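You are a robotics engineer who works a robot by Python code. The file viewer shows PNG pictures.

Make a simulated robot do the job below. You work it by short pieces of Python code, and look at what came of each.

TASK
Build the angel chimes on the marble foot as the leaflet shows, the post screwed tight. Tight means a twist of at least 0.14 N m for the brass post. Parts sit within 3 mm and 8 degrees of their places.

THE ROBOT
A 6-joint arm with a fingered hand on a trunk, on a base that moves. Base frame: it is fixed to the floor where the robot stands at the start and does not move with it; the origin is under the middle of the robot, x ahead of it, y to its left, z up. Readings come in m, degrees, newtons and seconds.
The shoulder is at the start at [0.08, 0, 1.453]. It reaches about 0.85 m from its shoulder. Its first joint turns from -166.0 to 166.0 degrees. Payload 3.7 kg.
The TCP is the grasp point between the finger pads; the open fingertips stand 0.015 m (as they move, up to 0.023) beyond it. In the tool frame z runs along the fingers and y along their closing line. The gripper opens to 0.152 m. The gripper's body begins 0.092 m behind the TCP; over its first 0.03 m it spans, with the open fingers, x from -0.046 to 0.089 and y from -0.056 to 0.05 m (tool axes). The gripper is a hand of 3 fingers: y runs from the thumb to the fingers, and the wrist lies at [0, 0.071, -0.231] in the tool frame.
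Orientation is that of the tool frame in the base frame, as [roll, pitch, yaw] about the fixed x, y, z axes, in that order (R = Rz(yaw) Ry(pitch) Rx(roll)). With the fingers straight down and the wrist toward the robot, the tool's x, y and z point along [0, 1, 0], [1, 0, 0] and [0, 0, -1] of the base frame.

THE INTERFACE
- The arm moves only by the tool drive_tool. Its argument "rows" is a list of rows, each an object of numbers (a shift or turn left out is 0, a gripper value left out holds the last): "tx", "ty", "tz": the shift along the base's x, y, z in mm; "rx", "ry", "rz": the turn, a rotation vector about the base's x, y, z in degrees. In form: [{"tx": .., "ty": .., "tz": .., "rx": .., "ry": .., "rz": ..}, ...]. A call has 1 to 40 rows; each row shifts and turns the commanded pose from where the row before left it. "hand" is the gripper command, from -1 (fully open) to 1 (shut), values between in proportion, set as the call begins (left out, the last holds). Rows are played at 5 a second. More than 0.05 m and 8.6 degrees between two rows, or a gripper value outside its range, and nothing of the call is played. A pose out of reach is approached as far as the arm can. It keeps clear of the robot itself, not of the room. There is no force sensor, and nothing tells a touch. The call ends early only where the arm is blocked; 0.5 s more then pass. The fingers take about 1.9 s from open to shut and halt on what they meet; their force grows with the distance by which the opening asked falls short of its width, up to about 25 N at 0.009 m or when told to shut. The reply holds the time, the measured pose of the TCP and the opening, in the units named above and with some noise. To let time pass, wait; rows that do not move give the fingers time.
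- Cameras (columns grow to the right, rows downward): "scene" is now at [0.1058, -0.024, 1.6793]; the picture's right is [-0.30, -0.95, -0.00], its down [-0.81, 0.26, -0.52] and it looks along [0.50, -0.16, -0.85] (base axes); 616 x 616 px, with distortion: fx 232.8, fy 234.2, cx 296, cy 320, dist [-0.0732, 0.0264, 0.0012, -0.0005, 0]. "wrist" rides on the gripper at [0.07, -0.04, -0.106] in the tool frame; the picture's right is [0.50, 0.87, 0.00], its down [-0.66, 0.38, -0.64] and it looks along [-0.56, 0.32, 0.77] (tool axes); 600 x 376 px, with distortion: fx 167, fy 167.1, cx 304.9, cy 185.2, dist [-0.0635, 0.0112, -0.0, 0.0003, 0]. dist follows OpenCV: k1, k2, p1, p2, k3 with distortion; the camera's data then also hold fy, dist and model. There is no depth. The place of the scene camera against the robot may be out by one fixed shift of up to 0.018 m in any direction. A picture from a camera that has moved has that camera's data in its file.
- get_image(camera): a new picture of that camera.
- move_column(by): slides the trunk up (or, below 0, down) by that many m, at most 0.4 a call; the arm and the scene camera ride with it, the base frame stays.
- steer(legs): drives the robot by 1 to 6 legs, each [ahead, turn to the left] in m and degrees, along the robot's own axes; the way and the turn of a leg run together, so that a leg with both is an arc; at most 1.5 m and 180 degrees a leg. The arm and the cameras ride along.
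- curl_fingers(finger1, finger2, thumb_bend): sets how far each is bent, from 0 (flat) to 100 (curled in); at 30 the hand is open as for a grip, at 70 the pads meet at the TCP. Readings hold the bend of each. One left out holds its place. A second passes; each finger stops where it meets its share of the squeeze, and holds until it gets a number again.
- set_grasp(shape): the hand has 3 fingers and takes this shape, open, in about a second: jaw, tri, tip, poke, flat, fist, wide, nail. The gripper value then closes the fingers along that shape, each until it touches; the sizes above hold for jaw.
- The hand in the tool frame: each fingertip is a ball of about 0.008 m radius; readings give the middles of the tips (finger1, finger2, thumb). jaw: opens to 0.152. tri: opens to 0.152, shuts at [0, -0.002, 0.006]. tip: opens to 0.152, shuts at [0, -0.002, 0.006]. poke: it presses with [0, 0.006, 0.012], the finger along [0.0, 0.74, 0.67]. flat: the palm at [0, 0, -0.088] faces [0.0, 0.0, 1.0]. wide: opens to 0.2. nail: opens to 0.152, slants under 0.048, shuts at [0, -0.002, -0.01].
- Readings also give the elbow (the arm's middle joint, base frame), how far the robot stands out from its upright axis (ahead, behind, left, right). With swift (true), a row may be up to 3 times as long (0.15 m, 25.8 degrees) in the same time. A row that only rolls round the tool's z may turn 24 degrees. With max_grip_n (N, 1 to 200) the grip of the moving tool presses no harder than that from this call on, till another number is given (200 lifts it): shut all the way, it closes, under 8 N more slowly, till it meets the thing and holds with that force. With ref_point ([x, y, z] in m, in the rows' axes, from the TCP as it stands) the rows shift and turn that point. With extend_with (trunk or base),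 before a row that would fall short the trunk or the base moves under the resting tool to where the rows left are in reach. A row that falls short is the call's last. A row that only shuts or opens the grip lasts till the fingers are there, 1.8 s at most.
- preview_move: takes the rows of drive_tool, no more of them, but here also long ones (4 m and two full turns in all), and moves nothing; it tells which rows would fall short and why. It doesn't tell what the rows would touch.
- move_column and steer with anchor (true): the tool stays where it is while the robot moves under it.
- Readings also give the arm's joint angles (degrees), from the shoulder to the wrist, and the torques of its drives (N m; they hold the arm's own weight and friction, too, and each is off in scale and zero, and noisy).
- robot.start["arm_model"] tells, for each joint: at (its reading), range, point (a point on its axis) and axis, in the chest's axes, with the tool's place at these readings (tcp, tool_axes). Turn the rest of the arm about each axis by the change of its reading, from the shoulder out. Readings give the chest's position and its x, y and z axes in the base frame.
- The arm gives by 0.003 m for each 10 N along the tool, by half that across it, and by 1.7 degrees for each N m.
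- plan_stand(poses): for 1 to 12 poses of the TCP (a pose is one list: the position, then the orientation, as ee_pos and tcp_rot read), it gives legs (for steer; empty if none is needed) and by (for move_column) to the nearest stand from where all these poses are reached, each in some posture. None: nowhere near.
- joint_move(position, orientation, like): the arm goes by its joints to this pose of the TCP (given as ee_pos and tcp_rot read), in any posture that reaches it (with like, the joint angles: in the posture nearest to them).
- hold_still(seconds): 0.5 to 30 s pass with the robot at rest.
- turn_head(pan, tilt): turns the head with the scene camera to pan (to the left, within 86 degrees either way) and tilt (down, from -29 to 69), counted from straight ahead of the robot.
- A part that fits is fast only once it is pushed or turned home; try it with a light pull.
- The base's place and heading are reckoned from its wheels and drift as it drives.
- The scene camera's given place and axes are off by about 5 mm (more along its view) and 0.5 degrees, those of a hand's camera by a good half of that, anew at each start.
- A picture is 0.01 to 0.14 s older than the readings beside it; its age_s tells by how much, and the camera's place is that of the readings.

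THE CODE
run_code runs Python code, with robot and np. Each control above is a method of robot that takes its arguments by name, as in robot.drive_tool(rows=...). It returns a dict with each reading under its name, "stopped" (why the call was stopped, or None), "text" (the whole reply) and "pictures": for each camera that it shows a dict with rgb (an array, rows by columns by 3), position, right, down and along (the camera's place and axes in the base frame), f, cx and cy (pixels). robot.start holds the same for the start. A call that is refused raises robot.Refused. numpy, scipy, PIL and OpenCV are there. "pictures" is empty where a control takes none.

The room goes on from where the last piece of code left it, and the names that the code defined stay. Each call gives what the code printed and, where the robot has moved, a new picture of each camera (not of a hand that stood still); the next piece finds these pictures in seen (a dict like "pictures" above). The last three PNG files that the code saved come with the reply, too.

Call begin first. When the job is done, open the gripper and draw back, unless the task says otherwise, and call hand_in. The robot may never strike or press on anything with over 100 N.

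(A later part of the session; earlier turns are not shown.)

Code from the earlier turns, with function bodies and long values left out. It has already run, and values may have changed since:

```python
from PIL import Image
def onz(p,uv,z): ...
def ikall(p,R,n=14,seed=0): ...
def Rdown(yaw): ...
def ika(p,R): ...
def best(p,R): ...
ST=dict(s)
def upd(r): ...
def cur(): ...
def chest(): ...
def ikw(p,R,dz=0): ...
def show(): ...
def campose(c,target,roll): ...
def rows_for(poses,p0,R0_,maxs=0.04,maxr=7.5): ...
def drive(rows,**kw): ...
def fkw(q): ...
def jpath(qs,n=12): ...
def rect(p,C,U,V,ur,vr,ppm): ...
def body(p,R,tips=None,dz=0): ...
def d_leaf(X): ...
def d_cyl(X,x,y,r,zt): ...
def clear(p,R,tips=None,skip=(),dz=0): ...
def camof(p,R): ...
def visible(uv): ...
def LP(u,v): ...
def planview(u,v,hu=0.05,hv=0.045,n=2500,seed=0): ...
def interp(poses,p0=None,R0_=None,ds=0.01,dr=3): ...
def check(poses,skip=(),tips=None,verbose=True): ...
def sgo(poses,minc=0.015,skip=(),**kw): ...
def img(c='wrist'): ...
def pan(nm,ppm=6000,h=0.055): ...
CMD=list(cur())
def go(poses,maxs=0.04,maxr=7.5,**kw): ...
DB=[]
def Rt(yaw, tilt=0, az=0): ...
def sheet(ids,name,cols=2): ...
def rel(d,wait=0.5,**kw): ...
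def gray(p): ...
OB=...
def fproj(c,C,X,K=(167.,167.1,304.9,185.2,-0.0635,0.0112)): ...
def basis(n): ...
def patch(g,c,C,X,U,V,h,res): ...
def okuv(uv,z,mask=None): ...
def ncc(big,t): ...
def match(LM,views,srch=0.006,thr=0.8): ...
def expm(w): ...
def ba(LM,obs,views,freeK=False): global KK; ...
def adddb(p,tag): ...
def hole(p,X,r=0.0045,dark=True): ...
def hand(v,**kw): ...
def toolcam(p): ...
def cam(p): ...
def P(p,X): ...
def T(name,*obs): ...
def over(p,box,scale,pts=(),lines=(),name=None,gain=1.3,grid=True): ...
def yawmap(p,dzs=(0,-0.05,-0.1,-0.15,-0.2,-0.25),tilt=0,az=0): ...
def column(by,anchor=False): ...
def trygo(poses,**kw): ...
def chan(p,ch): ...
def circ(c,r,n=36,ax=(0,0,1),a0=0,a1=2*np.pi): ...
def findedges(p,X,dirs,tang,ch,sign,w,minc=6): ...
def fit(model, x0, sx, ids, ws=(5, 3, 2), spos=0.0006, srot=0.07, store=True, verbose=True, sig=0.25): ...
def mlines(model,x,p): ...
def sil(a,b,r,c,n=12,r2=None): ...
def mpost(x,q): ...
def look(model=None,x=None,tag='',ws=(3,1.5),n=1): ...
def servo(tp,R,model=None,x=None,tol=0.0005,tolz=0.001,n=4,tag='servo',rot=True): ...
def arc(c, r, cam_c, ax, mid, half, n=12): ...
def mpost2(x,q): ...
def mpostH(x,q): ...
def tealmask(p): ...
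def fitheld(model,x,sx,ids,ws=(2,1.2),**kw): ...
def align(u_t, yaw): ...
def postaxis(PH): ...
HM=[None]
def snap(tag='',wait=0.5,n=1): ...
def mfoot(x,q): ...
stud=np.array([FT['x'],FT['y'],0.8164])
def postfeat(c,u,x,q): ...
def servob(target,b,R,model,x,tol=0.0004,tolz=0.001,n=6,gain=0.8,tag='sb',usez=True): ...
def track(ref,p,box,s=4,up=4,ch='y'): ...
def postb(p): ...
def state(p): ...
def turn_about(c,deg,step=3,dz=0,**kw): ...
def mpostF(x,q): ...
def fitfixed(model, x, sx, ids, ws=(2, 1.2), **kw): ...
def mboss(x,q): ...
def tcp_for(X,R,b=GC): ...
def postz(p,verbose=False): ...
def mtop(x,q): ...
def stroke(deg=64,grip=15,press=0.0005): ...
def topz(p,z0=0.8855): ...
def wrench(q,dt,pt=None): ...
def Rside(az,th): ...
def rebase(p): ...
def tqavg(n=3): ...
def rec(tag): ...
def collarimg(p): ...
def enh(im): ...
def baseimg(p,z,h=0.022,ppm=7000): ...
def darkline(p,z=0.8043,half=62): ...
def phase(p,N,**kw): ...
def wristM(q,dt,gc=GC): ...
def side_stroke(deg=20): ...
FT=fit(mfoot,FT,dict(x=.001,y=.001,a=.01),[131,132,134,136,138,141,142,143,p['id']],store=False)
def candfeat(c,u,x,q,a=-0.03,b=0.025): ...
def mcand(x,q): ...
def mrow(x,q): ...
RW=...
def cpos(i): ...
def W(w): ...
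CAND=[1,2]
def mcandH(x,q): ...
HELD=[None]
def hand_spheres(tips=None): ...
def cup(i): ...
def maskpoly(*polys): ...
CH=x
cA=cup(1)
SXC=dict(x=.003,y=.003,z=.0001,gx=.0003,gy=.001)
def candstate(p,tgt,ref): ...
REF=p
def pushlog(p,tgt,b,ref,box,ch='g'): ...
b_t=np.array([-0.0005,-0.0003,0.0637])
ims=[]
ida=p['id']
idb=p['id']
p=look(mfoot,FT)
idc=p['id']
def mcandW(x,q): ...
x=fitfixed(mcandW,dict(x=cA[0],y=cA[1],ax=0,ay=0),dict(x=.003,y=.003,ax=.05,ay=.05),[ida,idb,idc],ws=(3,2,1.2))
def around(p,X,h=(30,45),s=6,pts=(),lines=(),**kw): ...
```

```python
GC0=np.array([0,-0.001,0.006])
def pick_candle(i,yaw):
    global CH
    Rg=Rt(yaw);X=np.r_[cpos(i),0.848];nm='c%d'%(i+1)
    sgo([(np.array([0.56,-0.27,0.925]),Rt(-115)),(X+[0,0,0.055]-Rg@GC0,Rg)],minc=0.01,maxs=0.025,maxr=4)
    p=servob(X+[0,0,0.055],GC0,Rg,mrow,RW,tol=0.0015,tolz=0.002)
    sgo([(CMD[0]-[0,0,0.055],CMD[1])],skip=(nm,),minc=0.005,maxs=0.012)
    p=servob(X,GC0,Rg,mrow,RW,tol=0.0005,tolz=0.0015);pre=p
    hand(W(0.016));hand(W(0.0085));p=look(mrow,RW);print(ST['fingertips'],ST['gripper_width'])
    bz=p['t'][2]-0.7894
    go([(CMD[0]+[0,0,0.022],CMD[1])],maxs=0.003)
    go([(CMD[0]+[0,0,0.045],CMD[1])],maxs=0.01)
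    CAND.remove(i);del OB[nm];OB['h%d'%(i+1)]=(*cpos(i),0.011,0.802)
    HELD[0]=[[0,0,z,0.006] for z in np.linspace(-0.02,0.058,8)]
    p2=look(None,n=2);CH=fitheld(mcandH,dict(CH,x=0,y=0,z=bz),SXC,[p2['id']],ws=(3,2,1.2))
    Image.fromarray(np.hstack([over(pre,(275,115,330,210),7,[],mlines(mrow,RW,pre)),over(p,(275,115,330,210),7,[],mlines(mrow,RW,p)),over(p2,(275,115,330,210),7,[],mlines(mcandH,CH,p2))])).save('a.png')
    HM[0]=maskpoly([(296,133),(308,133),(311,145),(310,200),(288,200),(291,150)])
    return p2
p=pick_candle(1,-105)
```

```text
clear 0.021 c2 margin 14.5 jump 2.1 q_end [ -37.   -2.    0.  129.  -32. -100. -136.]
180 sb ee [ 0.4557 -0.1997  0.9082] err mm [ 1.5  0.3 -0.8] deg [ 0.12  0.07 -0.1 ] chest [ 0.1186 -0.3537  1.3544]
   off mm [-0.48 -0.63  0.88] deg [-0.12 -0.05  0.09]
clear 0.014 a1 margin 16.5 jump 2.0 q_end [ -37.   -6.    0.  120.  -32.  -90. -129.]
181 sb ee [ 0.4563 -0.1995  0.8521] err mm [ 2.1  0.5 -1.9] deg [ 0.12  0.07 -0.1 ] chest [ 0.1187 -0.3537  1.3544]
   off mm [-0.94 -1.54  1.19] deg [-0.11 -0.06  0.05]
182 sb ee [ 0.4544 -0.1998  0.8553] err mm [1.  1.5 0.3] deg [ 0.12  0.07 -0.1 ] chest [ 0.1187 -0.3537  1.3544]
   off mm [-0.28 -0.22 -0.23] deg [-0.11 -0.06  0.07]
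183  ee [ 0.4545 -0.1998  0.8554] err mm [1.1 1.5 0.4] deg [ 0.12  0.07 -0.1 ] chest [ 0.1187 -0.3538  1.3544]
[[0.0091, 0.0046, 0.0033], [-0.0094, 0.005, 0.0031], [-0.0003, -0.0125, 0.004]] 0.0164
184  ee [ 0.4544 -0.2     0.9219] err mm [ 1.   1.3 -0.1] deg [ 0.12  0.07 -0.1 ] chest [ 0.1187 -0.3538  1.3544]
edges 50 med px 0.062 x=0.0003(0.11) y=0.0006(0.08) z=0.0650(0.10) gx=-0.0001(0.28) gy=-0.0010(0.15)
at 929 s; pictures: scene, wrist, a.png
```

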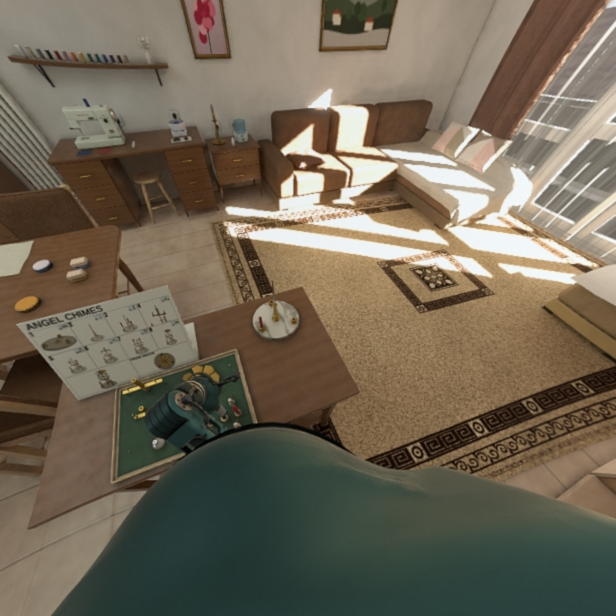

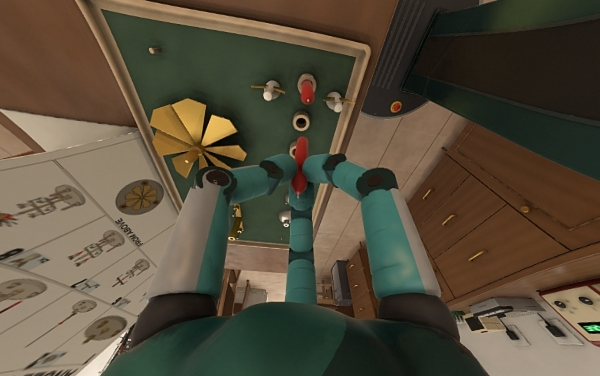

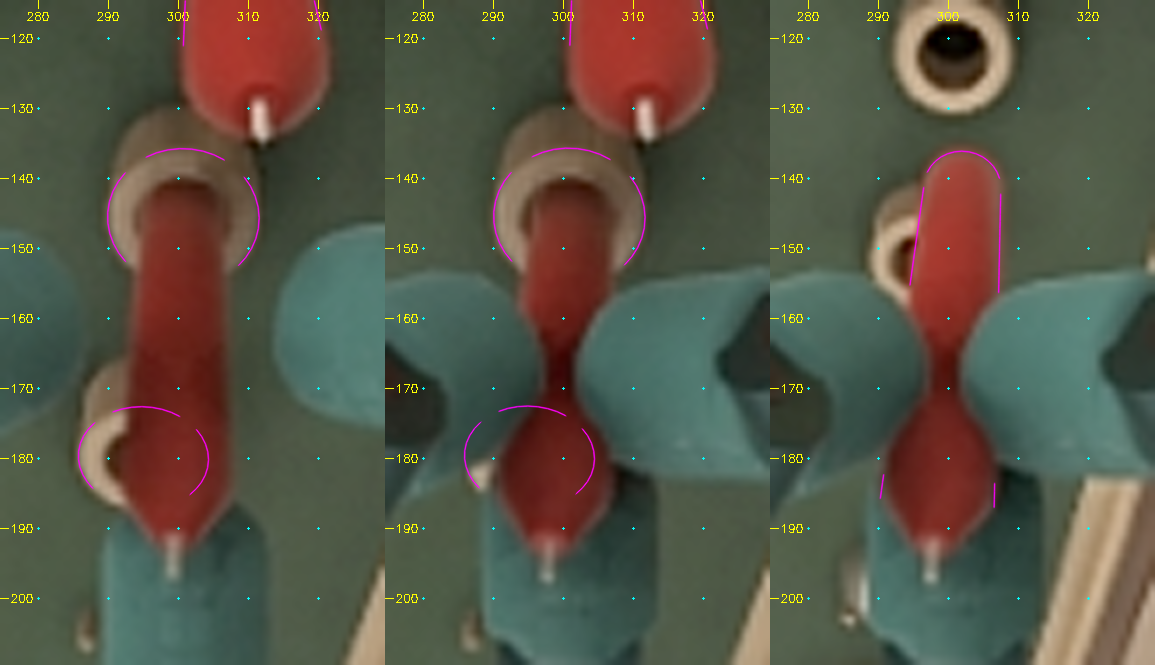

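```python
def place_candle(ci,yaw,via,tqi=1):
    c=cup(ci);b=np.array([CH['x'],CH['y'],CH['z']]);u=np.array([CH['gx']-CH['x'],CH['gy']-CH['y'],0.004-CH['z']]);u[:2]*=0.5
    R=align(u,yaw)
    sgo(via+[(c+[0,0,0.02]-R@b,R)],minc=0.011,maxs=0.02,maxr=4)
    p=servob(c+[0,0,0.02],b,R,mfoot,FT,tol=0.0015,tolz=0.002)
    x=fitheld(mcandH,CH,SXC,[p['id']],ws=(2,1.2));b=np.array([x['x'],x['y'],x['z']])
    go([(CMD[0]+[0,0,-0.016],CMD[1])],maxs=0.008);p=look(mfoot,FT);ref=p
    for k in range(8):
        e=candstate(p,c,ref)
        if np.hypot(e[0],e[1])<0.0005: break
        go([(CMD[0]+[e[0]*.7,e[1]*.7,0],CMD[1])]);p=look(mfoot,FT)
    t0=p['tq'][1]
    go([(CMD[0]-[0,0,0.003-e[2]],CMD[1])],maxs=0.0015);p=look(mfoot,FT);d=pushlog(p,c,b,ref,(292,184,305,201))
    for k in range(8):
        if p['tq'][1]<t0-4 or abs(d[1])>1.5 or abs(d[0])>2.5: break
        go([(CMD[0]-[0,0,0.003 if k<3 else 0.0015],CMD[1])],maxs=0.001);p=look(mfoot,FT);d=pushlog(p,c,b,ref,(292,184,305,201))
    Image.fromarray(np.hstack([over(a,(280,115,325,205),9,[],[]) for a in (ref,p)])).save('a.png')
    return p,ref,b
cB=cup(2)
p,REF,b_t=place_candle(2,-135,[(np.array([0.55,-0.2,0.93]),Rt(-112)),(np.array([0.60,-0.40,0.93]),Rt(-130)),(np.array([0.70,-0.52,0.91]),Rt(-135))])
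```

```text
clear 0.019 fan margin 12.1 jump 4.2 q_end [  17.   42.    0.   57.  -22.  -65. -144.]
185 sb ee [ 0.7545 -0.5109  0.9036] err mm [-2.3  2.5  1.4] deg [-0.02 -0.18 -0.2 ] chest [ 0.1188 -0.3539  1.3544]
   off mm [ 2.82 -2.59 -1.28] deg [0.02 0.1  0.13]
186 sb ee [ 0.7571 -0.5125  0.9019] err mm [-2.   3.   0.8] deg [-0.02 -0.18 -0.2 ] chest [ 0.1189 -0.3539  1.3544]
   off mm [ 0.12 -0.59  0.06] deg [0.03 0.1  0.15]
edges 50 med px 0.120 x=-0.0003(0.13) y=0.0005(0.09) z=0.0651(0.10) gx=-0.0003(0.28) gy=-0.0008(0.17)
187  ee [ 0.7569 -0.5149  0.8842] err mm [-2.2  0.6 -0.9] deg [-0.02 -0.18 -0.2 ] chest [ 0.1188 -0.3539  1.3544]
   bottom-target [ 0.01 -0.49  2.35] b [-0.47  0.42 65.05] wick px [-0.   -0.01] 1.0 lag -0.6 tq [ 0.24 23.08  6.13 -0.4   0.52]
188  ee [ 0.7578 -0.5145  0.8809] err mm [-1.3  1.   1.1] deg [ 0.05 -0.11 -0.2 ] chest [ 0.1188 -0.3538  1.3544]
   depth [ 0.59 -0.61 -2.07] slip px [-0.32 -0.25] 0.99 lag 0.3 tq [ 0.58 23.44  5.94 -0.48  0.6 ]
189  ee [ 0.7581 -0.5137  0.8761] err mm [-1.   1.8 -0.7] deg [ 0.05 -0.11 -0.2 ] chest [ 0.1187 -0.3538  1.3544]
   depth [ 1.34 -0.56 -5.45] slip px [-0.65 -0.4 ] 0.98 lag -0.1 tq [ 0.51 24.22  6.15 -0.54  0.66]
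190  ee [ 0.7586 -0.5147  0.8736] err mm [-0.5  0.8 -0.2] deg [ 0.05 -0.11 -0.2 ] chest [ 0.1187 -0.3538  1.3544]
   depth [ 1.16 -0.48 -8.39] slip px [-0.72 -0.4 ] 0.98 lag -0.0 tq [ 0.56 23.67  5.96 -0.52  0.64]
191  ee [ 0.7589 -0.5136  0.8717] err mm [-0.2  1.9  0.9] deg [-0.02 -0.04 -0.2 ] chest [ 0.1186 -0.3537  1.3544]
   depth [  1.29  -0.43 -11.02] slip px [-0.94 -0.28] 0.98 lag 0.4 tq [ 0.71 24.22  5.99 -0.53  0.72]
192  ee [ 0.7579 -0.5144  0.8684] err mm [-1.2  1.1 -0.9] deg [ 0.05 -0.11 -0.2 ] chest [ 0.1187 -0.3538  1.3544]
   depth [  0.75  -0.33 -13.1 ] slip px [-0.42 -0.12] 0.99 lag -0.2 tq [ 0.51 23.94  5.88 -0.53  0.64]
193  ee [ 0.7575 -0.5151  0.8668] err mm [-1.6  0.4 -1. ] deg [ 0.05 -0.11 -0.2 ] chest [ 0.1184 -0.3537  1.3544]
   depth [  0.62  -0.22 -14.6 ] slip px [-0.43 -0.13] 0.99 lag -0.2 tq [ 0.48 22.33  5.59 -0.45  0.53]
194  ee [ 0.7575 -0.5151  0.8667] err mm [-1.6  0.4  0.4] deg [-0.02 -0.18 -0.2 ] chest [ 0.1181 -0.3536  1.3544]
   depth [  0.6   -0.24 -14.65] slip px [-0.41  0.02] 0.99 lag 1.2 tq [ 0.55 21.14  4.99 -0.39  0.46]
195  ee [ 0.7591 -0.5144  0.8668] err mm [-0.   1.1  2. ] deg [-0.02 -0.18 -0.1 ] chest [ 0.1175 -0.3536  1.354 ]
   depth [  1.92  -0.22 -14.86] slip px [-1.02  0.35] 0.97 lag 2.5 tq [ 0.57 20.96  4.67 -0.34  0.66]
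196  ee [ 0.7583 -0.5153  0.8677] err mm [-0.8  0.2  4.4] deg [-0.09 -0.25 -0.1 ] chest [ 0.1174 -0.3535  1.354 ]
   depth [  1.6   -0.59 -14.72] slip px [-0.94  0.27] 0.97 lag 4.2 tq [ 0.51 19.33  3.88 -0.26  0.47]
at 952 s; pictures: scene, wrist, a.png
```

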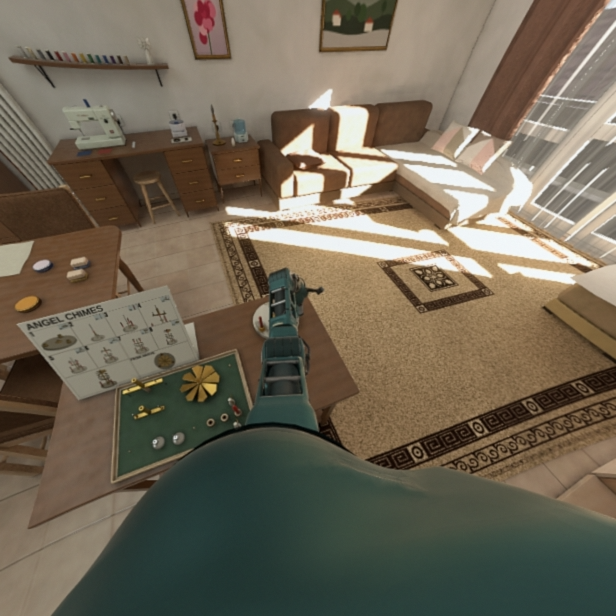

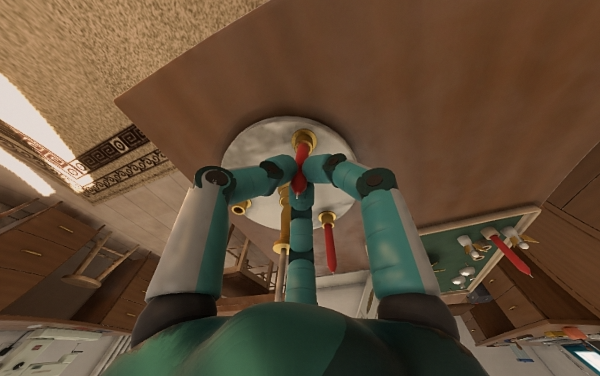

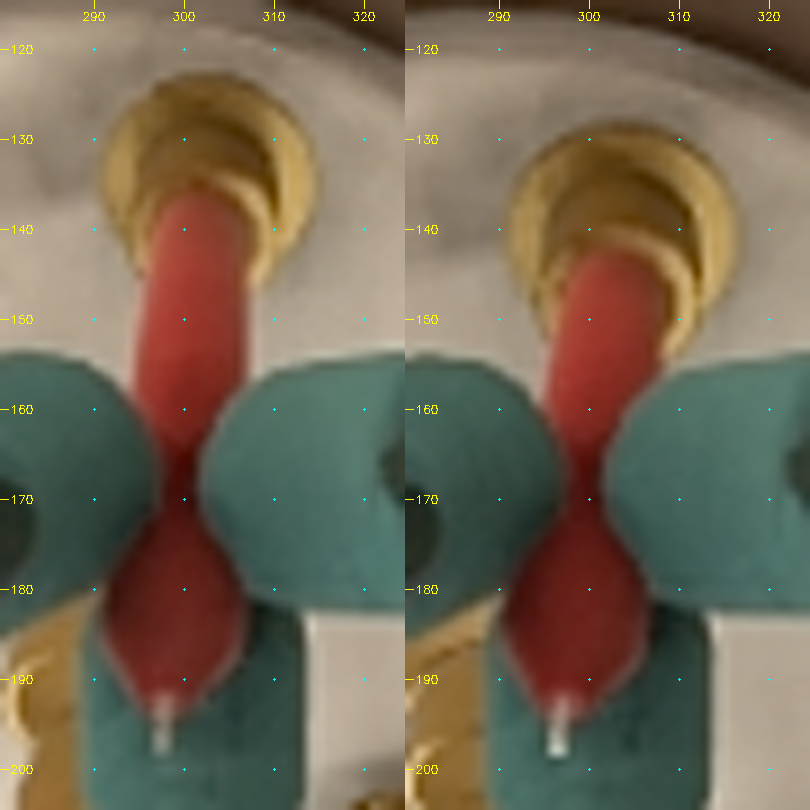

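```python
go([(CMD[0]+[-0.0006,0,0.004],CMD[1])],maxs=0.002);p=look(mfoot,FT);pushlog(p,cB,b_t,REF,(292,184,305,201))
go([(CMD[0]+[0,0,0.0025],CMD[1])],maxs=0.002);p=look(mfoot,FT);pushlog(p,cB,b_t,REF,(292,184,305,201))
go([(CMD[0]-[0,0,0.0045],CMD[1])],maxs=0.0015);p=look(mfoot,FT);pushlog(p,cB,b_t,REF,(292,184,305,201))
go([(CMD[0]+[0,0,0.0015],CMD[1])]);hand(W(0.026));HELD[0]=None;HM[0]=None;CUPS=[0]
p=look(mfoot,FT);rebase(p)
x=fitfixed(mcandW,dict(x=cB[0],y=cB[1],ax=0,ay=0),dict(x=.001,y=.001,ax=.03,ay=.03),[p['id']],ws=(3,2,1.2))
around(p,cB+[0,0,0.035],pts=[cB+[0,0,0.072]],lines=mlines(mcandW,x,p),name='a.png')
go([(CMD[0]+[0,0,0.05],CMD[1])],maxs=0.012);OB['kB']=(cB[0],cB[1],0.006,0.89)
```

```text
197  ee [ 0.7588 -0.5149  0.8686] err mm [0.3 0.6 1.3] deg [ 0.05 -0.11 -0.2 ] chest [ 0.1183 -0.3538  1.3531]
   depth [  0.61  -0.05 -14.6 ] slip px [-0.42 -0.13] 0.98 lag 0.3 tq [ 0.48 24.15  5.76 -0.47  0.58]
198  ee [ 0.7576 -0.5146  0.8699] err mm [-0.9  0.9  0.1] deg [ 0.05 -0.11 -0.2 ] chest [ 0.1184 -0.3538  1.3532]
   depth [  0.33  -0.55 -12.09] slip px [-0.33 -0.05] 0.99 lag 0.3 tq [ 0.57 24.13  5.84 -0.59  0.57]
199  ee [ 0.7593 -0.5151  0.8669] err mm [0.8 0.4 1.6] deg [-0.02 -0.18 -0.2 ] chest [ 0.1163 -0.3539  1.3536]
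   depth [  1.7   -0.62 -14.76] slip px [-1.06  0.25] 0.96 lag 2.1 tq [ 0.6  21.18  4.78 -0.42  0.56]
200  ee [ 0.7589 -0.5153  0.8651] err mm [ 0.4  0.2 -1.7] deg [-0.09 -0.11 -0.2 ] chest [ 0.1183 -0.3541  1.3537]
edges 32 med px 0.142 x=0.7571(0.20) y=-0.5111(0.58) ax=0.0065(8.07) ay=0.0214(23.19)
at 961 s; pictures: scene, wrist, a.png
```

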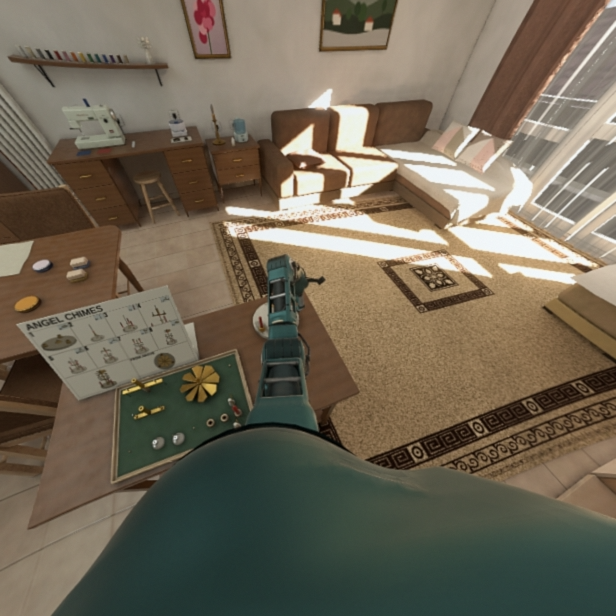

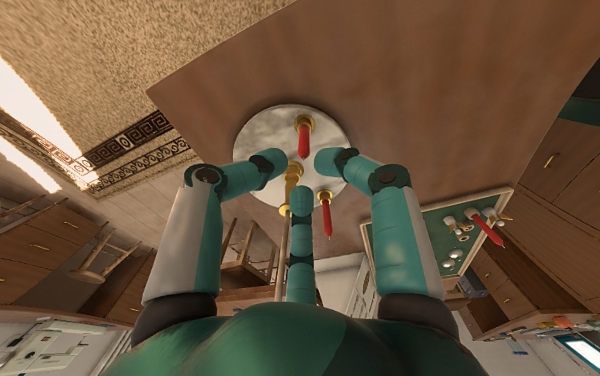

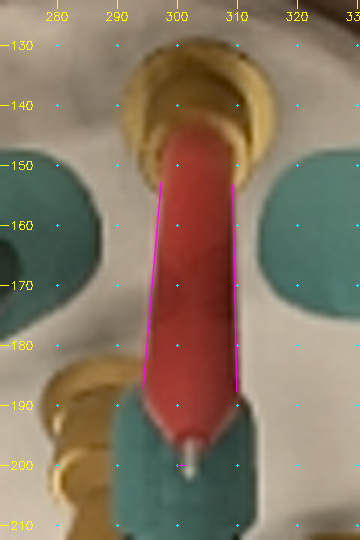

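```python
sgo([(np.array([0.68,-0.51,0.925]),Rt(-135)),(np.array([0.60,-0.40,0.925]),Rt(-125))])
p=pick_candle(2,-112)
T('FR corner',(22,(507,166)),(23,(565,174)),(30,(77,88)))
T('BR corner',(25,(456,85)),(28,(234,160)),(29,(178,194)));
```

```text
clear 0.015 kB margin 18.8 jump 4.1 q_end [   6.   13.    0.  113.  -20.  -91. -153.]
clear 0.021 c3 margin 14.6 jump 1.6 q_end [ -29.   -5.    0.  132.  -32. -100. -137.]
201 sb ee [ 0.4612 -0.2431  0.9101] err mm [2.5 1.5 1.1] deg [ 0.11  0.28 -0.2 ] chest [ 0.1177 -0.3536  1.3532]
   off mm [-2.43 -1.27 -1.11] deg [-0.08 -0.3   0.19]
202 sb ee [ 0.4588 -0.2453  0.91  ] err mm [2.1 0.4 1.9] deg [ 0.11  0.28 -0.2 ] chest [ 0.1179 -0.3536  1.3532]
   off mm [ 0.34  0.56 -1.12] deg [-0.09 -0.27  0.2 ]
clear 0.013 a1 margin 16.1 jump 2.0 q_end [ -30.   -9.    0.  123.  -32.  -89. -130.]
203 sb ee [ 0.4561 -0.246   0.8536] err mm [-0.6 -0.3  0.5] deg [ 0.11  0.28 -0.2 ] chest [ 0.1183 -0.3517  1.3534]
   off mm [2.02 1.   0.54] deg [-0.11 -0.31  0.17]
204 sb ee [ 0.4585 -0.2462  0.8543] err mm [ 0.2 -1.3  0.8] deg [ 0.11  0.28 -0.2 ] chest [ 0.1183 -0.3517  1.3534]
   off mm [ 0.89  0.32 -0.35] deg [-0.11 -0.3   0.19]
205 sb ee [ 0.4596 -0.2445  0.8549] err mm [0.5 0.1 1.6] deg [ 0.11  0.28 -0.2 ] chest [ 0.1183 -0.3517  1.3534]
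   off mm [ 0.12 -0.57 -0.73] deg [-0.11 -0.28  0.22]
206 sb ee [ 0.4593 -0.2449  0.8538] err mm [0.1 0.2 1.1] deg [ 0.11  0.28 -0.2 ] chest [ 0.1183 -0.3517  1.3534]
   off mm [ 0.45 -0.16  0.49] deg [-0.1  -0.3   0.17]
207  ee [ 0.4593 -0.2449  0.8538] err mm [0.1 0.2 1.1] deg [ 0.11  0.28 -0.2 ] chest [ 0.1183 -0.3517  1.3534]
[[0.0111, 0.006, 0.0052], [-0.0111, 0.0062, 0.0047], [-0.0003, -0.0109, 0.0046]] 0.011
208  ee [ 0.4581 -0.2456  0.9202] err mm [-1.1 -0.5  0.5] deg [ 0.11  0.28 -0.2 ] chest [ 0.1183 -0.3517  1.3534]
edges 50 med px 0.087 x=0.0000(0.10) y=-0.0001(0.08) z=0.0645(0.10) gx=-0.0001(0.28) gy=0.0006(0.17)
FR corner [ 0.7483 -0.5249  0.9609] [[-63.6, -36.9], [173.0, 119.6], [-7518.9, -4318.3]]
BR corner [ 0.8931 -0.5526  0.8525] [[-4.4, 19.3], [12.6, 20.7], [12.0, -20.8]]
at 979 s; pictures: scene, wrist, a.png
```

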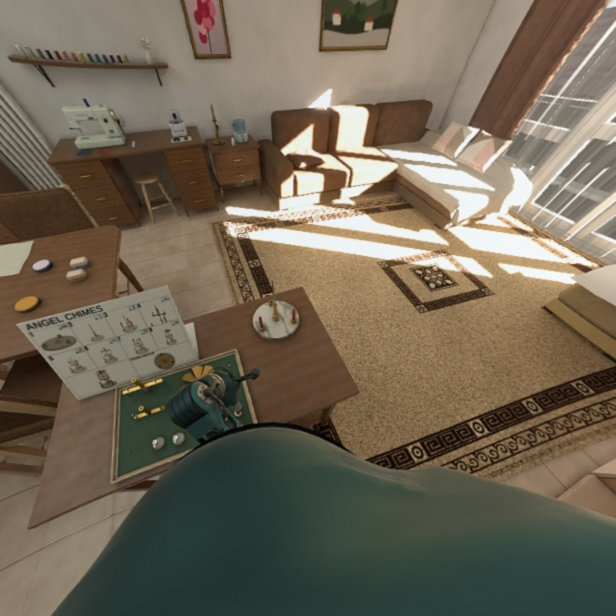

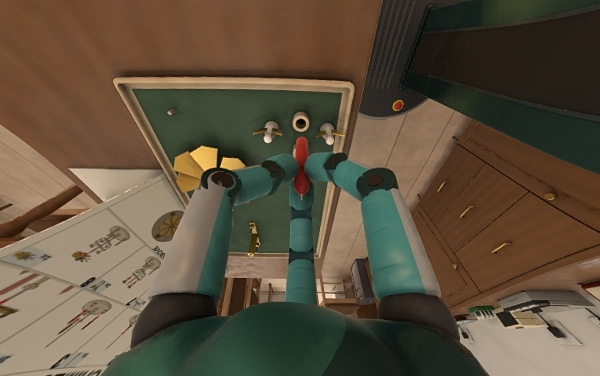

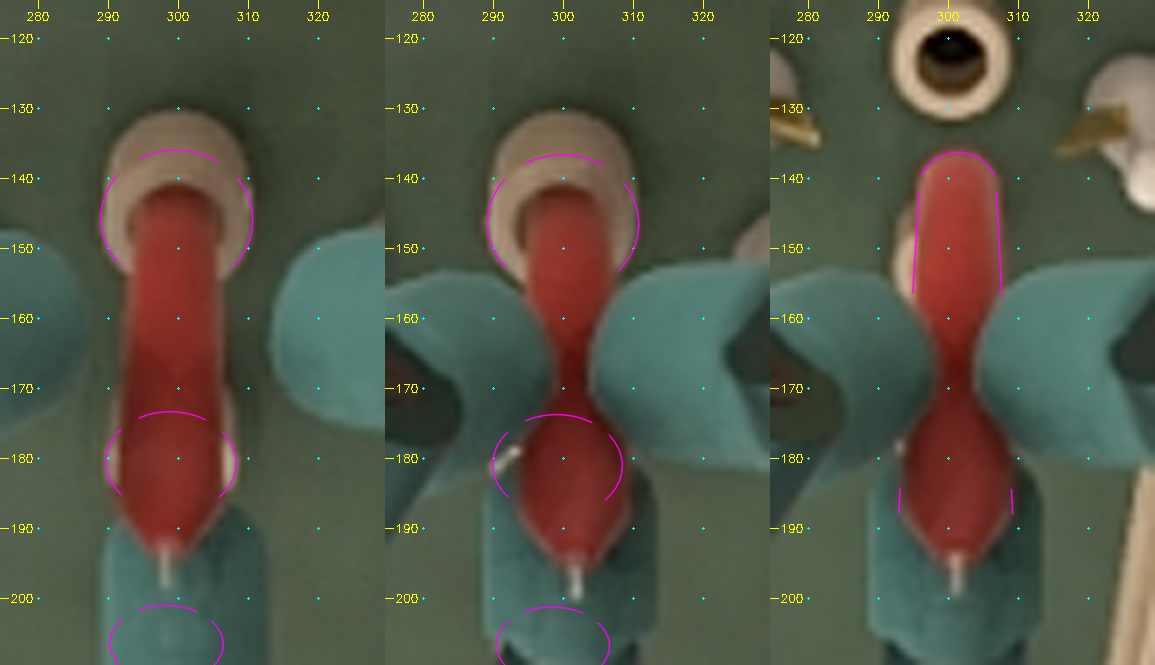

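```python
for i,uv in ((22,(507,166)),(23,(565,174)),(30,(77,88)),(25,(456,85)),(28,(234,160)),(29,(178,194))): print(i,onz(cam(DB[i]),uv,0.779))
print(onz(seen['scene'],(358,392),0.779),onz(seen['scene'],(303,287),0.779))
rebase(p)
sgo([(np.array([0.55,-0.30,0.95]),Rt(-112)),(np.array([0.60,-0.33,0.985]),Rt(-112))],maxs=0.02)
column(0.1)
print(ST['robot x, y, heading'],ST['stands out'])
```

```text
22 [ 0.411  -0.6658  0.779 ]
23 [ 0.4162 -0.6647  0.779 ]
30 [ 0.9565 -0.6071  0.779 ]
25 [ 0.9538 -0.6103  0.779 ]
28 [ 0.9373 -0.6123  0.779 ]
29 [ 1.1533 -0.652   0.779 ]
[ 0.4256 -0.6644  0.779 ] [ 0.9561 -0.6136  0.779 ]
clear 0.036 a2 margin 12.1 jump 2.3 q_end [  -2.   18.    0.  121.  -18. -103. -160.]
t 983.7 pos [0.6004, -0.3292, 1.0868] rot [-179.7, 0.0, -111.7] w 0.0114 bend [69.0, 69.0, 67.0] q [-2.5, 18.5, 0.0, 120.8, -17.7, -102.3, -160.0] chest [0.1182, -0.35, 1.4542]
[0.1219, -0.3767, 4.9] [0.54, 0.268, 0.307, 0.305]
at 984 s; pictures: scene, wrist
```

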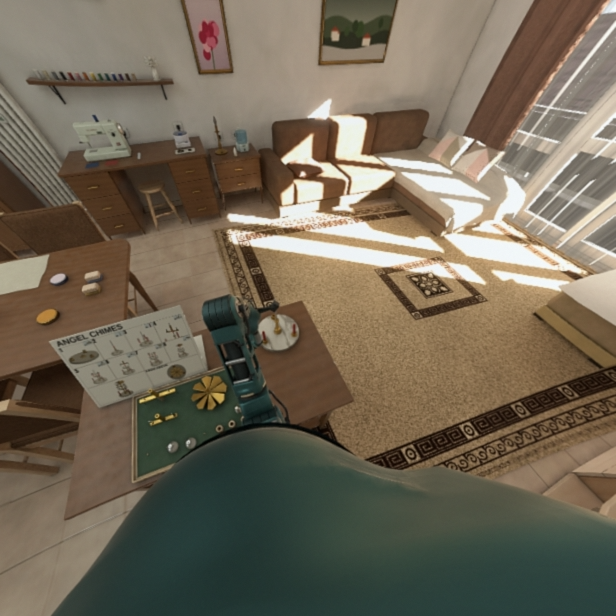

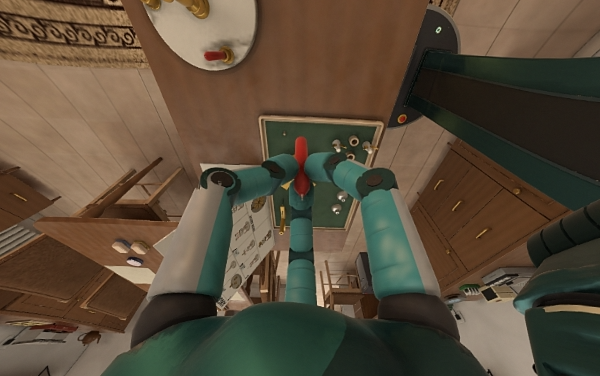

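```python
r=upd(robot.steer(legs=[[0,-93],[0.695,0],[0,94]]));print(r['robot x, y, heading'],r['stopped'],r['chest axes'],r['fingertips'])
upd(robot.turn_head(pan=45,tilt=55));
```

```text
[0.1512, -1.0747, 5.4] None [[0.9959, 0.0902, 0.0], [-0.0902, 0.9959, 0.0], [0.0, 0.0, 1.0]] [[0.0095, 0.0058, 0.0045], [-0.0101, 0.0063, 0.0044], [0.0001, -0.0118, 0.0052]]
at 998 s; pictures: scene, wrist
```

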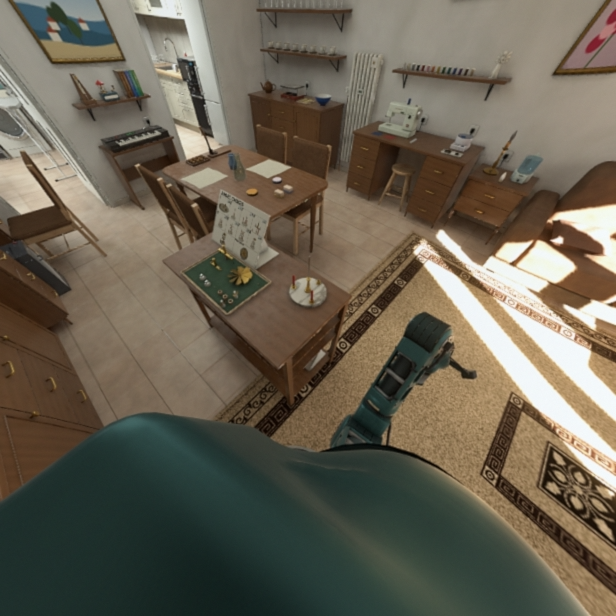

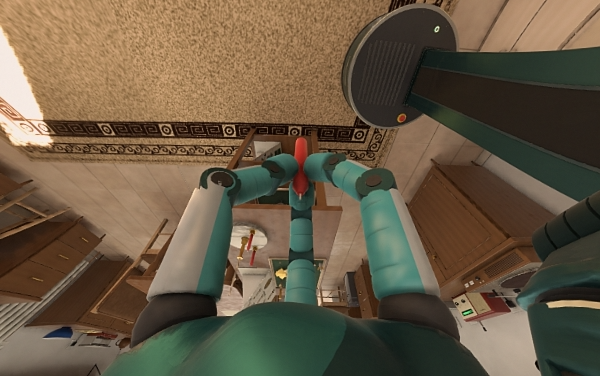

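```python
Sx=seen['scene'];print(onz(Sx,(278,370),0.779),onz(Sx,(349.5,293),0.779),onz(Sx,(307.5,292),0.80))
c_=onz(Sx,(278,370),0.779);assert abs(c_[1]+0.665)<0.03
r=upd(robot.steer(legs=[[0.58,0],[0,68]]));print(r['robot x, y, heading'],r['stopped'],r['chest axes'],r['fingertips'])
upd(robot.turn_head(pan=10,tilt=55));CMD[0],CMD[1]=cur()
p=look(None);over(p,(150,0,450,250),4,[cup(0),cup(1)+[0,0,0.072],cup(2)+[0,0,0.072]],[circ([FT['x'],FT['y'],FT['z']],FT['R'],60)[0]],'a.png');
yawmap(cup(0)+[0,0,0.06],(0,-0.05,-0.1))
```

```text
[ 0.4242 -0.6643  0.779 ] [ 0.9679 -0.5663  0.779 ] [ 0.7903 -0.4345  0.8   ]
[0.7258, -1.0218, 72.6] None [[0.3024, 0.9532, 0.0], [-0.9532, 0.3024, 0.0], [0.0, 0.0, 1.0]] [[0.0095, 0.0058, 0.0045], [-0.0101, 0.0063, 0.0044], [0.0, -0.0109, 0.0048]]
209  ee [ 0.868  -0.5589  1.0967] err mm [0. 0. 0.] deg [0. 0. 0.] chest [ 0.7283 -1.0218  1.4561]
  dz 0 [[-85, -20], [-5, 55]]
  dz -0.05 [[-110, -25], [-5, 85]]
  dz -0.1 [[-270, -255], [-135, -25], [0, 85]]
at 1007 s; pictures: scene, wrist, a.png
```

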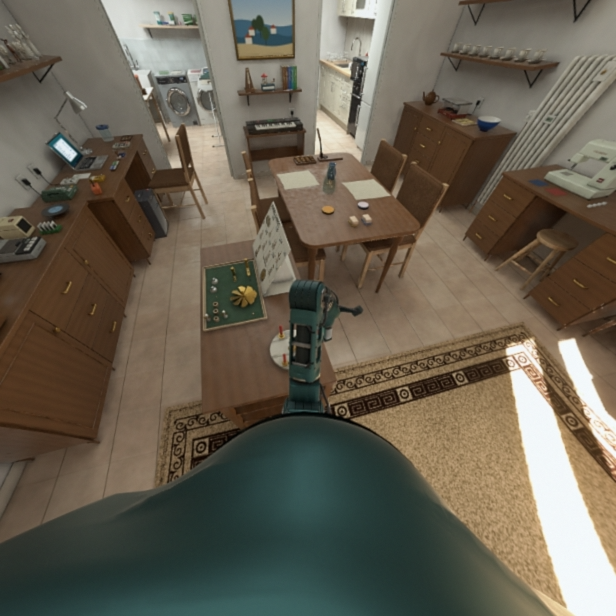

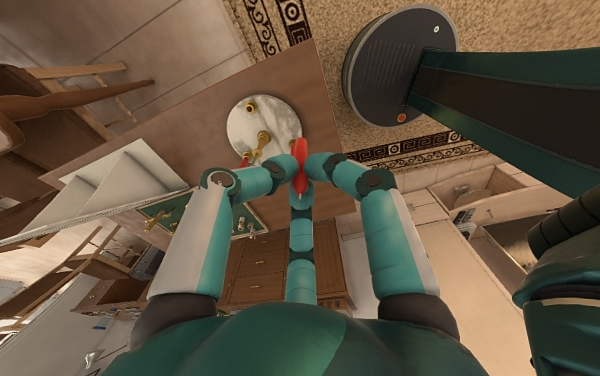

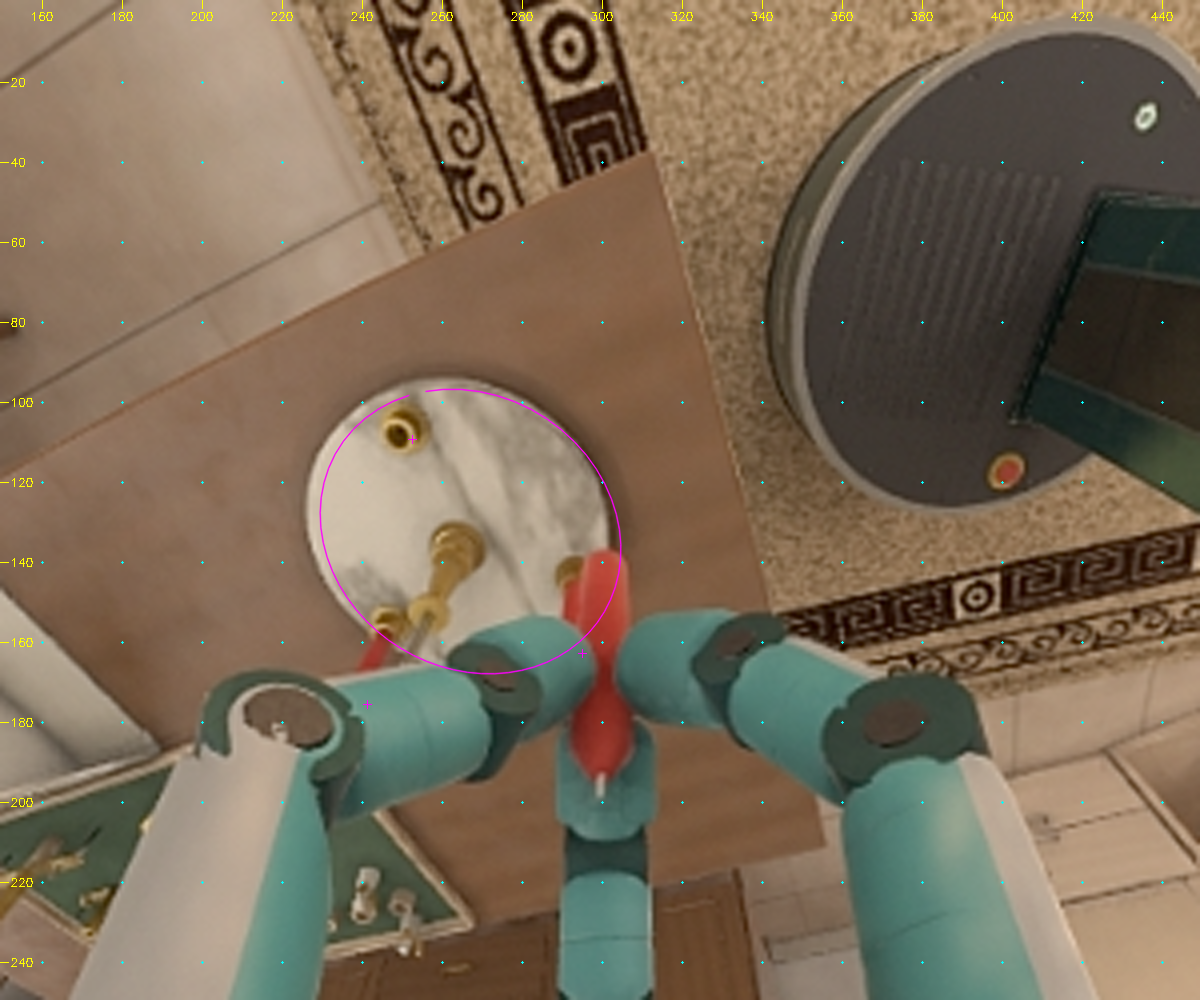

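```python
FT1=dict(FT);OB1=dict(OB)
def setfoot(x):
    global FT,stud
    FT=x;stud=np.array([x['x'],x['y'],0.8164]);dz=x['z']-0.7978
    OB['foot']=(x['x'],x['y'],0.096,0.80+dz);OB['post']=(x['x'],x['y'],0.004,1.021+dz);OB['collar']=(x['x'],x['y'],0.013,0.886+dz)
    for i in range(3):
        c=cup(i);OB['cup%d'%i]=(c[0],c[1],0.011,0.818+dz)
        k='k'+'CAB'[i]
        if k in OB: OB[k]=(c[0],c[1],0.006,0.89+dz)
def mfootz(x,q): return mfoot(dict(x,zc=x['z']+0.0193),q)
def refoot(ids,ws=(6,3,1.5),sx=dict(x=.01,y=.01,z=.001,a=.03)):
    for i in ids: DB[i].pop('dv',None)
    x=fit(mfootz,FT,sx,ids,ws=ws);x['zc']=x['z']+0.0193;setfoot(x)
c0=onz(cam(p),(249.2,108.3),0.8171);print(c0-cup(0))
setfoot(dict(FT,x=FT['x']+(c0-cup(0))[0],y=FT['y']+(c0-cup(0))[1]));refoot([p['id']])
sgo([(np.array([0.91,-0.50,1.07]),Rt(-40))])
column(-0.09)
ids=[]
for pp_,R in (((0.91,-0.47,0.96),Rt(-65)),((0.885,-0.44,0.93),Rt(-50)),((0.885,-0.445,0.91),Rt(-32))):
    sgo([(np.array(pp_),R)],maxs=0.02,maxr=4);ids.append(look(None)['id'])
refoot(ids,ws=(3,1.5));p=DB[-1];rebase(p)
x=fitheld(mcandH,CH,SXC,[p['id']],ws=(2,1.2));CH=x
over(p,(220,60,380,215),6,[],mlines(mfoot,FT,p)+mlines(mcandH,x,p),'a.png');
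```

```text
[ 0.0041  0.0061 -0.    ]
edges 41 med px 0.086 x=0.7974(0.75) y=-0.4398(1.00) z=0.7976(0.95) a=0.0146(5.12)
clear 0.112 post margin 10.5 jump 2.4 q_end [  -2.   26.    0.  103.  -15.  -91. -161.]
t 1009.7 pos [0.909, -0.5022, 0.9809] rot [-179.9, 0.1, -40.2] w 0.0109 bend [69.0, 69.0, 67.0] q [-1.8, 25.3, 0.0, 103.6, -15.2, -91.3, -161.2] chest [0.7286, -1.0226, 1.3669]
clear 0.061 post margin 13.5 jump 3.0 q_end [  -6.   32.    0.   87.  -31.  -92. -135.]
210  ee [ 0.9078 -0.469   0.9558] err mm [-2.2  1.  -4.2] deg [-0.13  0.05  0.1 ] chest [ 0.7285 -1.0227  1.3669]
clear 0.034 post margin 26.0 jump 2.3 q_end [  -8.   32.    0.   79.  -25.  -80. -142.]
211  ee [ 0.8824 -0.4408  0.9239] err mm [-2.6 -0.8 -6.1] deg [ 0.06 -0.08 -0.2 ] chest [ 0.7284 -1.0226  1.3669]
clear 0.028 post margin 11.6 jump 2.9 q_end [  -5.   29.    0.   82.  -13.  -72. -160.]
212  ee [ 0.8812 -0.445   0.905 ] err mm [-3.8  0.  -5. ] deg [-0.24 -0.2  -0.1 ] chest [ 0.7285 -1.0227  1.3669]
edges 74 med px 0.094 x=0.7980(0.42) y=-0.4390(0.38) z=0.7981(0.39) a=0.0079(2.36)
edges 50 med px 0.094 x=-0.0008(0.11) y=0.0011(0.08) z=0.0645(0.10) gx=-0.0003(0.28) gy=0.0000(0.16)
at 1017 s; pictures: scene, wrist, a.png
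```

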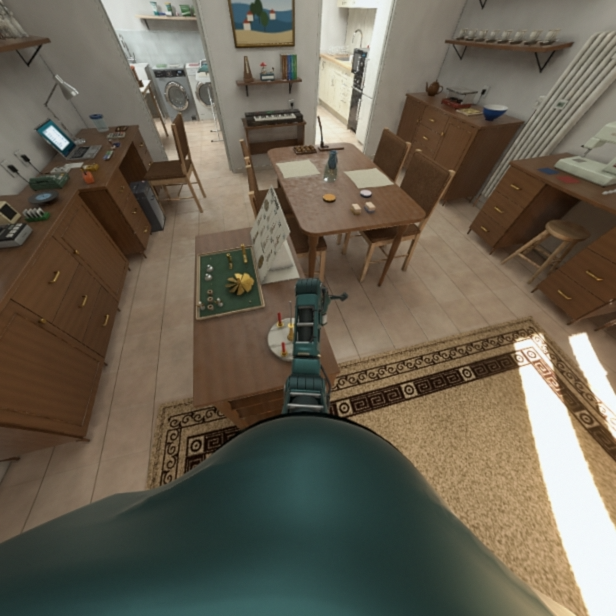

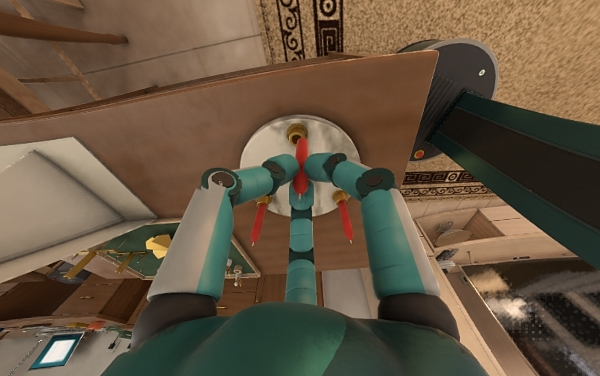

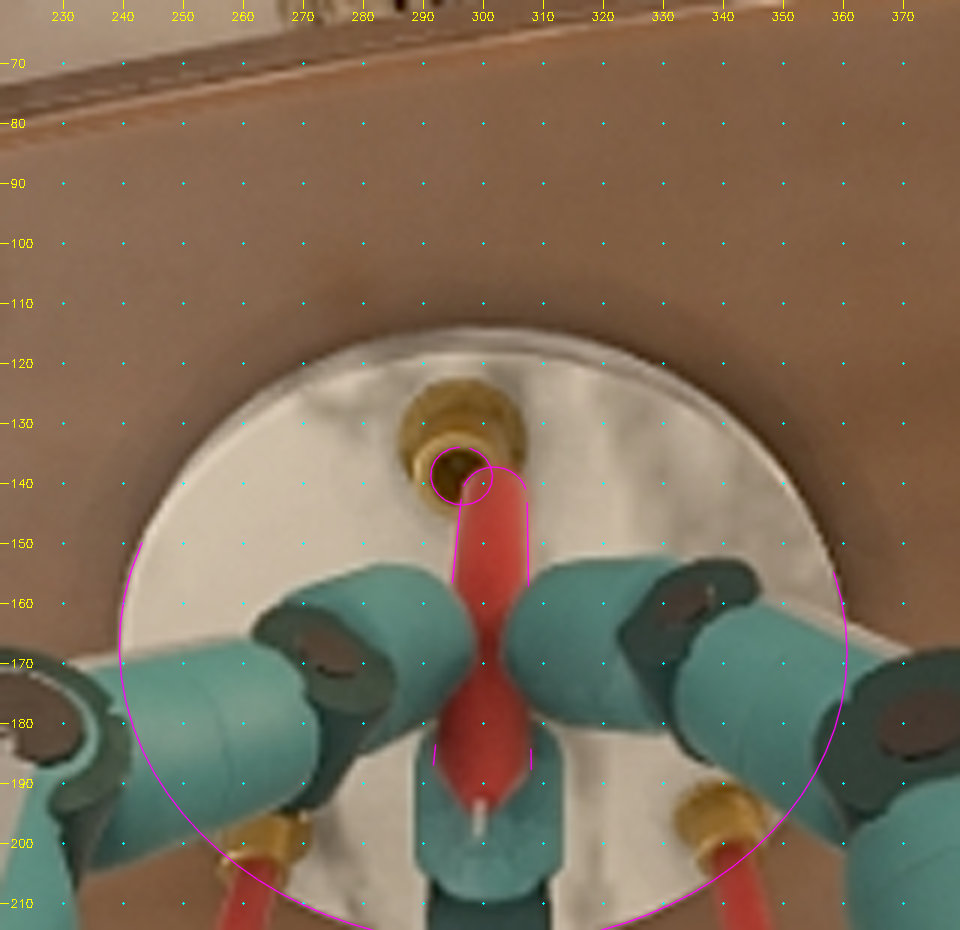

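```python
FK2={}
def mextra(x,q):
    F=[];c=np.array([x['x'],x['y'],x['z']])
    for i in range(3):
        a=x['a']+i*2*np.pi/3;F.append(arc([x['x']+x['rc']*np.cos(a),x['y']+x['rc']*np.sin(a),x['z']+x['fz']],x['fr'],q['c'],(0,0,1),0,80,14)+('b',1))
    X,d,t=circ(c+[0,0,x['bz']],x['R'],72)
    if q['id'] not in FK2: FK2[q['id']]=((X-q['c'])*d).sum(1)<-0.02
    k=FK2[q['id']]
    if k.sum(): F.append((X[k],d[k],t[k],'b',-1))
    return F
FT0=dict(FT1,x=0.7935,y=-0.4476,a=0.0228,fz=0.002,fr=0.013,bz=-0.017)
ex=fitfixed(mextra,FT0,dict(fz=.002,fr=.002,bz=.003),[22,23,25,26,27,28,29,30,31,32,33],ws=(3,2,1.2))
for F_ in (FT,FT1): F_.update(fz=ex['fz'],fr=ex['fr'],bz=ex['bz'])
_mfoot=mfoot
def mfoot(x,q): return _mfoot(x,q)+mextra(x,q)
refoot(ids,ws=(2,1.5));p=DB[-1];rebase(p)
over(p,(220,60,380,215),6,[],mlines(mfoot,FT,p),'b.png');
cC=cup(0)
p,REF,b_t=place_candle(0,-36,[])
```

```text
edges 463 med px 0.195 fz=0.0011(0.08) fr=0.0139(0.03) bz=-0.0170(0.24)
edges 182 med px 0.108 x=0.7980(0.36) y=-0.4391(0.37) z=0.7981(0.37) a=0.0098(1.59)
clear 0.018 post margin 15.3 jump 3.1 q_end [  -8.   29.    0.   79.  -18.  -71. -154.]
213 sb ee [ 0.874  -0.4393  0.9014] err mm [-0.6 -1.1 -0.5] deg [0.45 0.25 0.3 ] chest [ 0.7284 -1.0225  1.3669]
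   off mm [ 0.23 -0.29 -0.17] deg [-0.42 -0.23 -0.32]
edges 50 med px 0.111 x=-0.0007(0.12) y=0.0009(0.08) z=0.0645(0.10) gx=-0.0005(0.28) gy=0.0001(0.16)
214  ee [ 0.8764 -0.4397  0.8868] err mm [ 1.8 -1.5  0.9] deg [0.45 0.25 0.3 ] chest [ 0.7285 -1.0227  1.3669]
   bottom-target [ 0.48 -0.22  4.12] b [-1.38  0.89 64.48] wick px [-0. -0.] 1.0 lag 0.1 tq [ 0.08 19.44  6.1  -0.29  0.59]
215  ee [ 0.874  -0.4388  0.884 ] err mm [-0.3 -0.7 -1.9] deg [0.45 0.25 0.4 ] chest [ 0.7285 -1.0226  1.3669]
   bottom-target [0.06 1.19 3.45] b [-0.94  0.46 64.48] wick px [ 0.18 -0.09] 0.99 lag -0.6 tq [ 0.12 19.47  5.96 -0.31  0.6 ]
216  ee [ 0.8742 -0.4383  0.8858] err mm [-0.1  0.6 -0.1] deg [0.45 0.25 0.4 ] chest [ 0.7285 -1.0227  1.3669]
   bottom-target [-0.83  0.46  4.13] b [-0.43  1.11 64.48] wick px [-0.13  0.25] 0.99 lag 0.1 tq [ 0.14 19.87  5.89 -0.3   0.6 ]
217  ee [ 0.8744 -0.4393  0.8856] err mm [-0.4 -0.1 -0.3] deg [0.45 0.25 0.4 ] chest [ 0.7285 -1.0227  1.3669]
   bottom-target [0.6  0.98 3.85] b [-0.43  0.36 64.48] wick px [0.26 0.24] 0.99 lag -0.2 tq [ 0.03 19.62  5.99 -0.3   0.6 ]
218  ee [ 0.8726 -0.4415  0.8868] err mm [-1.8 -1.6  0.9] deg [0.45 0.25 0.4 ] chest [ 0.7285 -1.0227  1.3669]
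   bottom-target [-0.86 -0.98  4.39] b [-0.59  0.43 64.48] wick px [0.34 0.34] 0.99 lag 0.4 tq [ 0.   20.01  5.94 -0.29  0.6 ]
219  ee [ 0.8747 -0.4409  0.887 ] err mm [-0.3 -1.7  1.1] deg [0.45 0.25 0.4 ] chest [ 0.7285 -1.0226  1.3669]
   bottom-target [-0.01  0.26  5.11] b [-0.94  0.43 64.48] wick px [0.37 0.23] 0.99 lag 1.1 tq [ 0.14 19.35  5.99 -0.31  0.61]
220  ee [ 0.8753 -0.4395  0.8828] err mm [ 0.3 -0.3  5. ] deg [0.47 0.11 0.2 ] chest [ 0.7281 -1.0222  1.3668]
   depth [1.06 0.43 0.24] slip px [-0.23  1.36] 0.99 lag 4.4 tq [ 0.22 13.88  3.12 -0.15  0.13]
at 1028 s; pictures: scene, wrist, b.png, a.png
```

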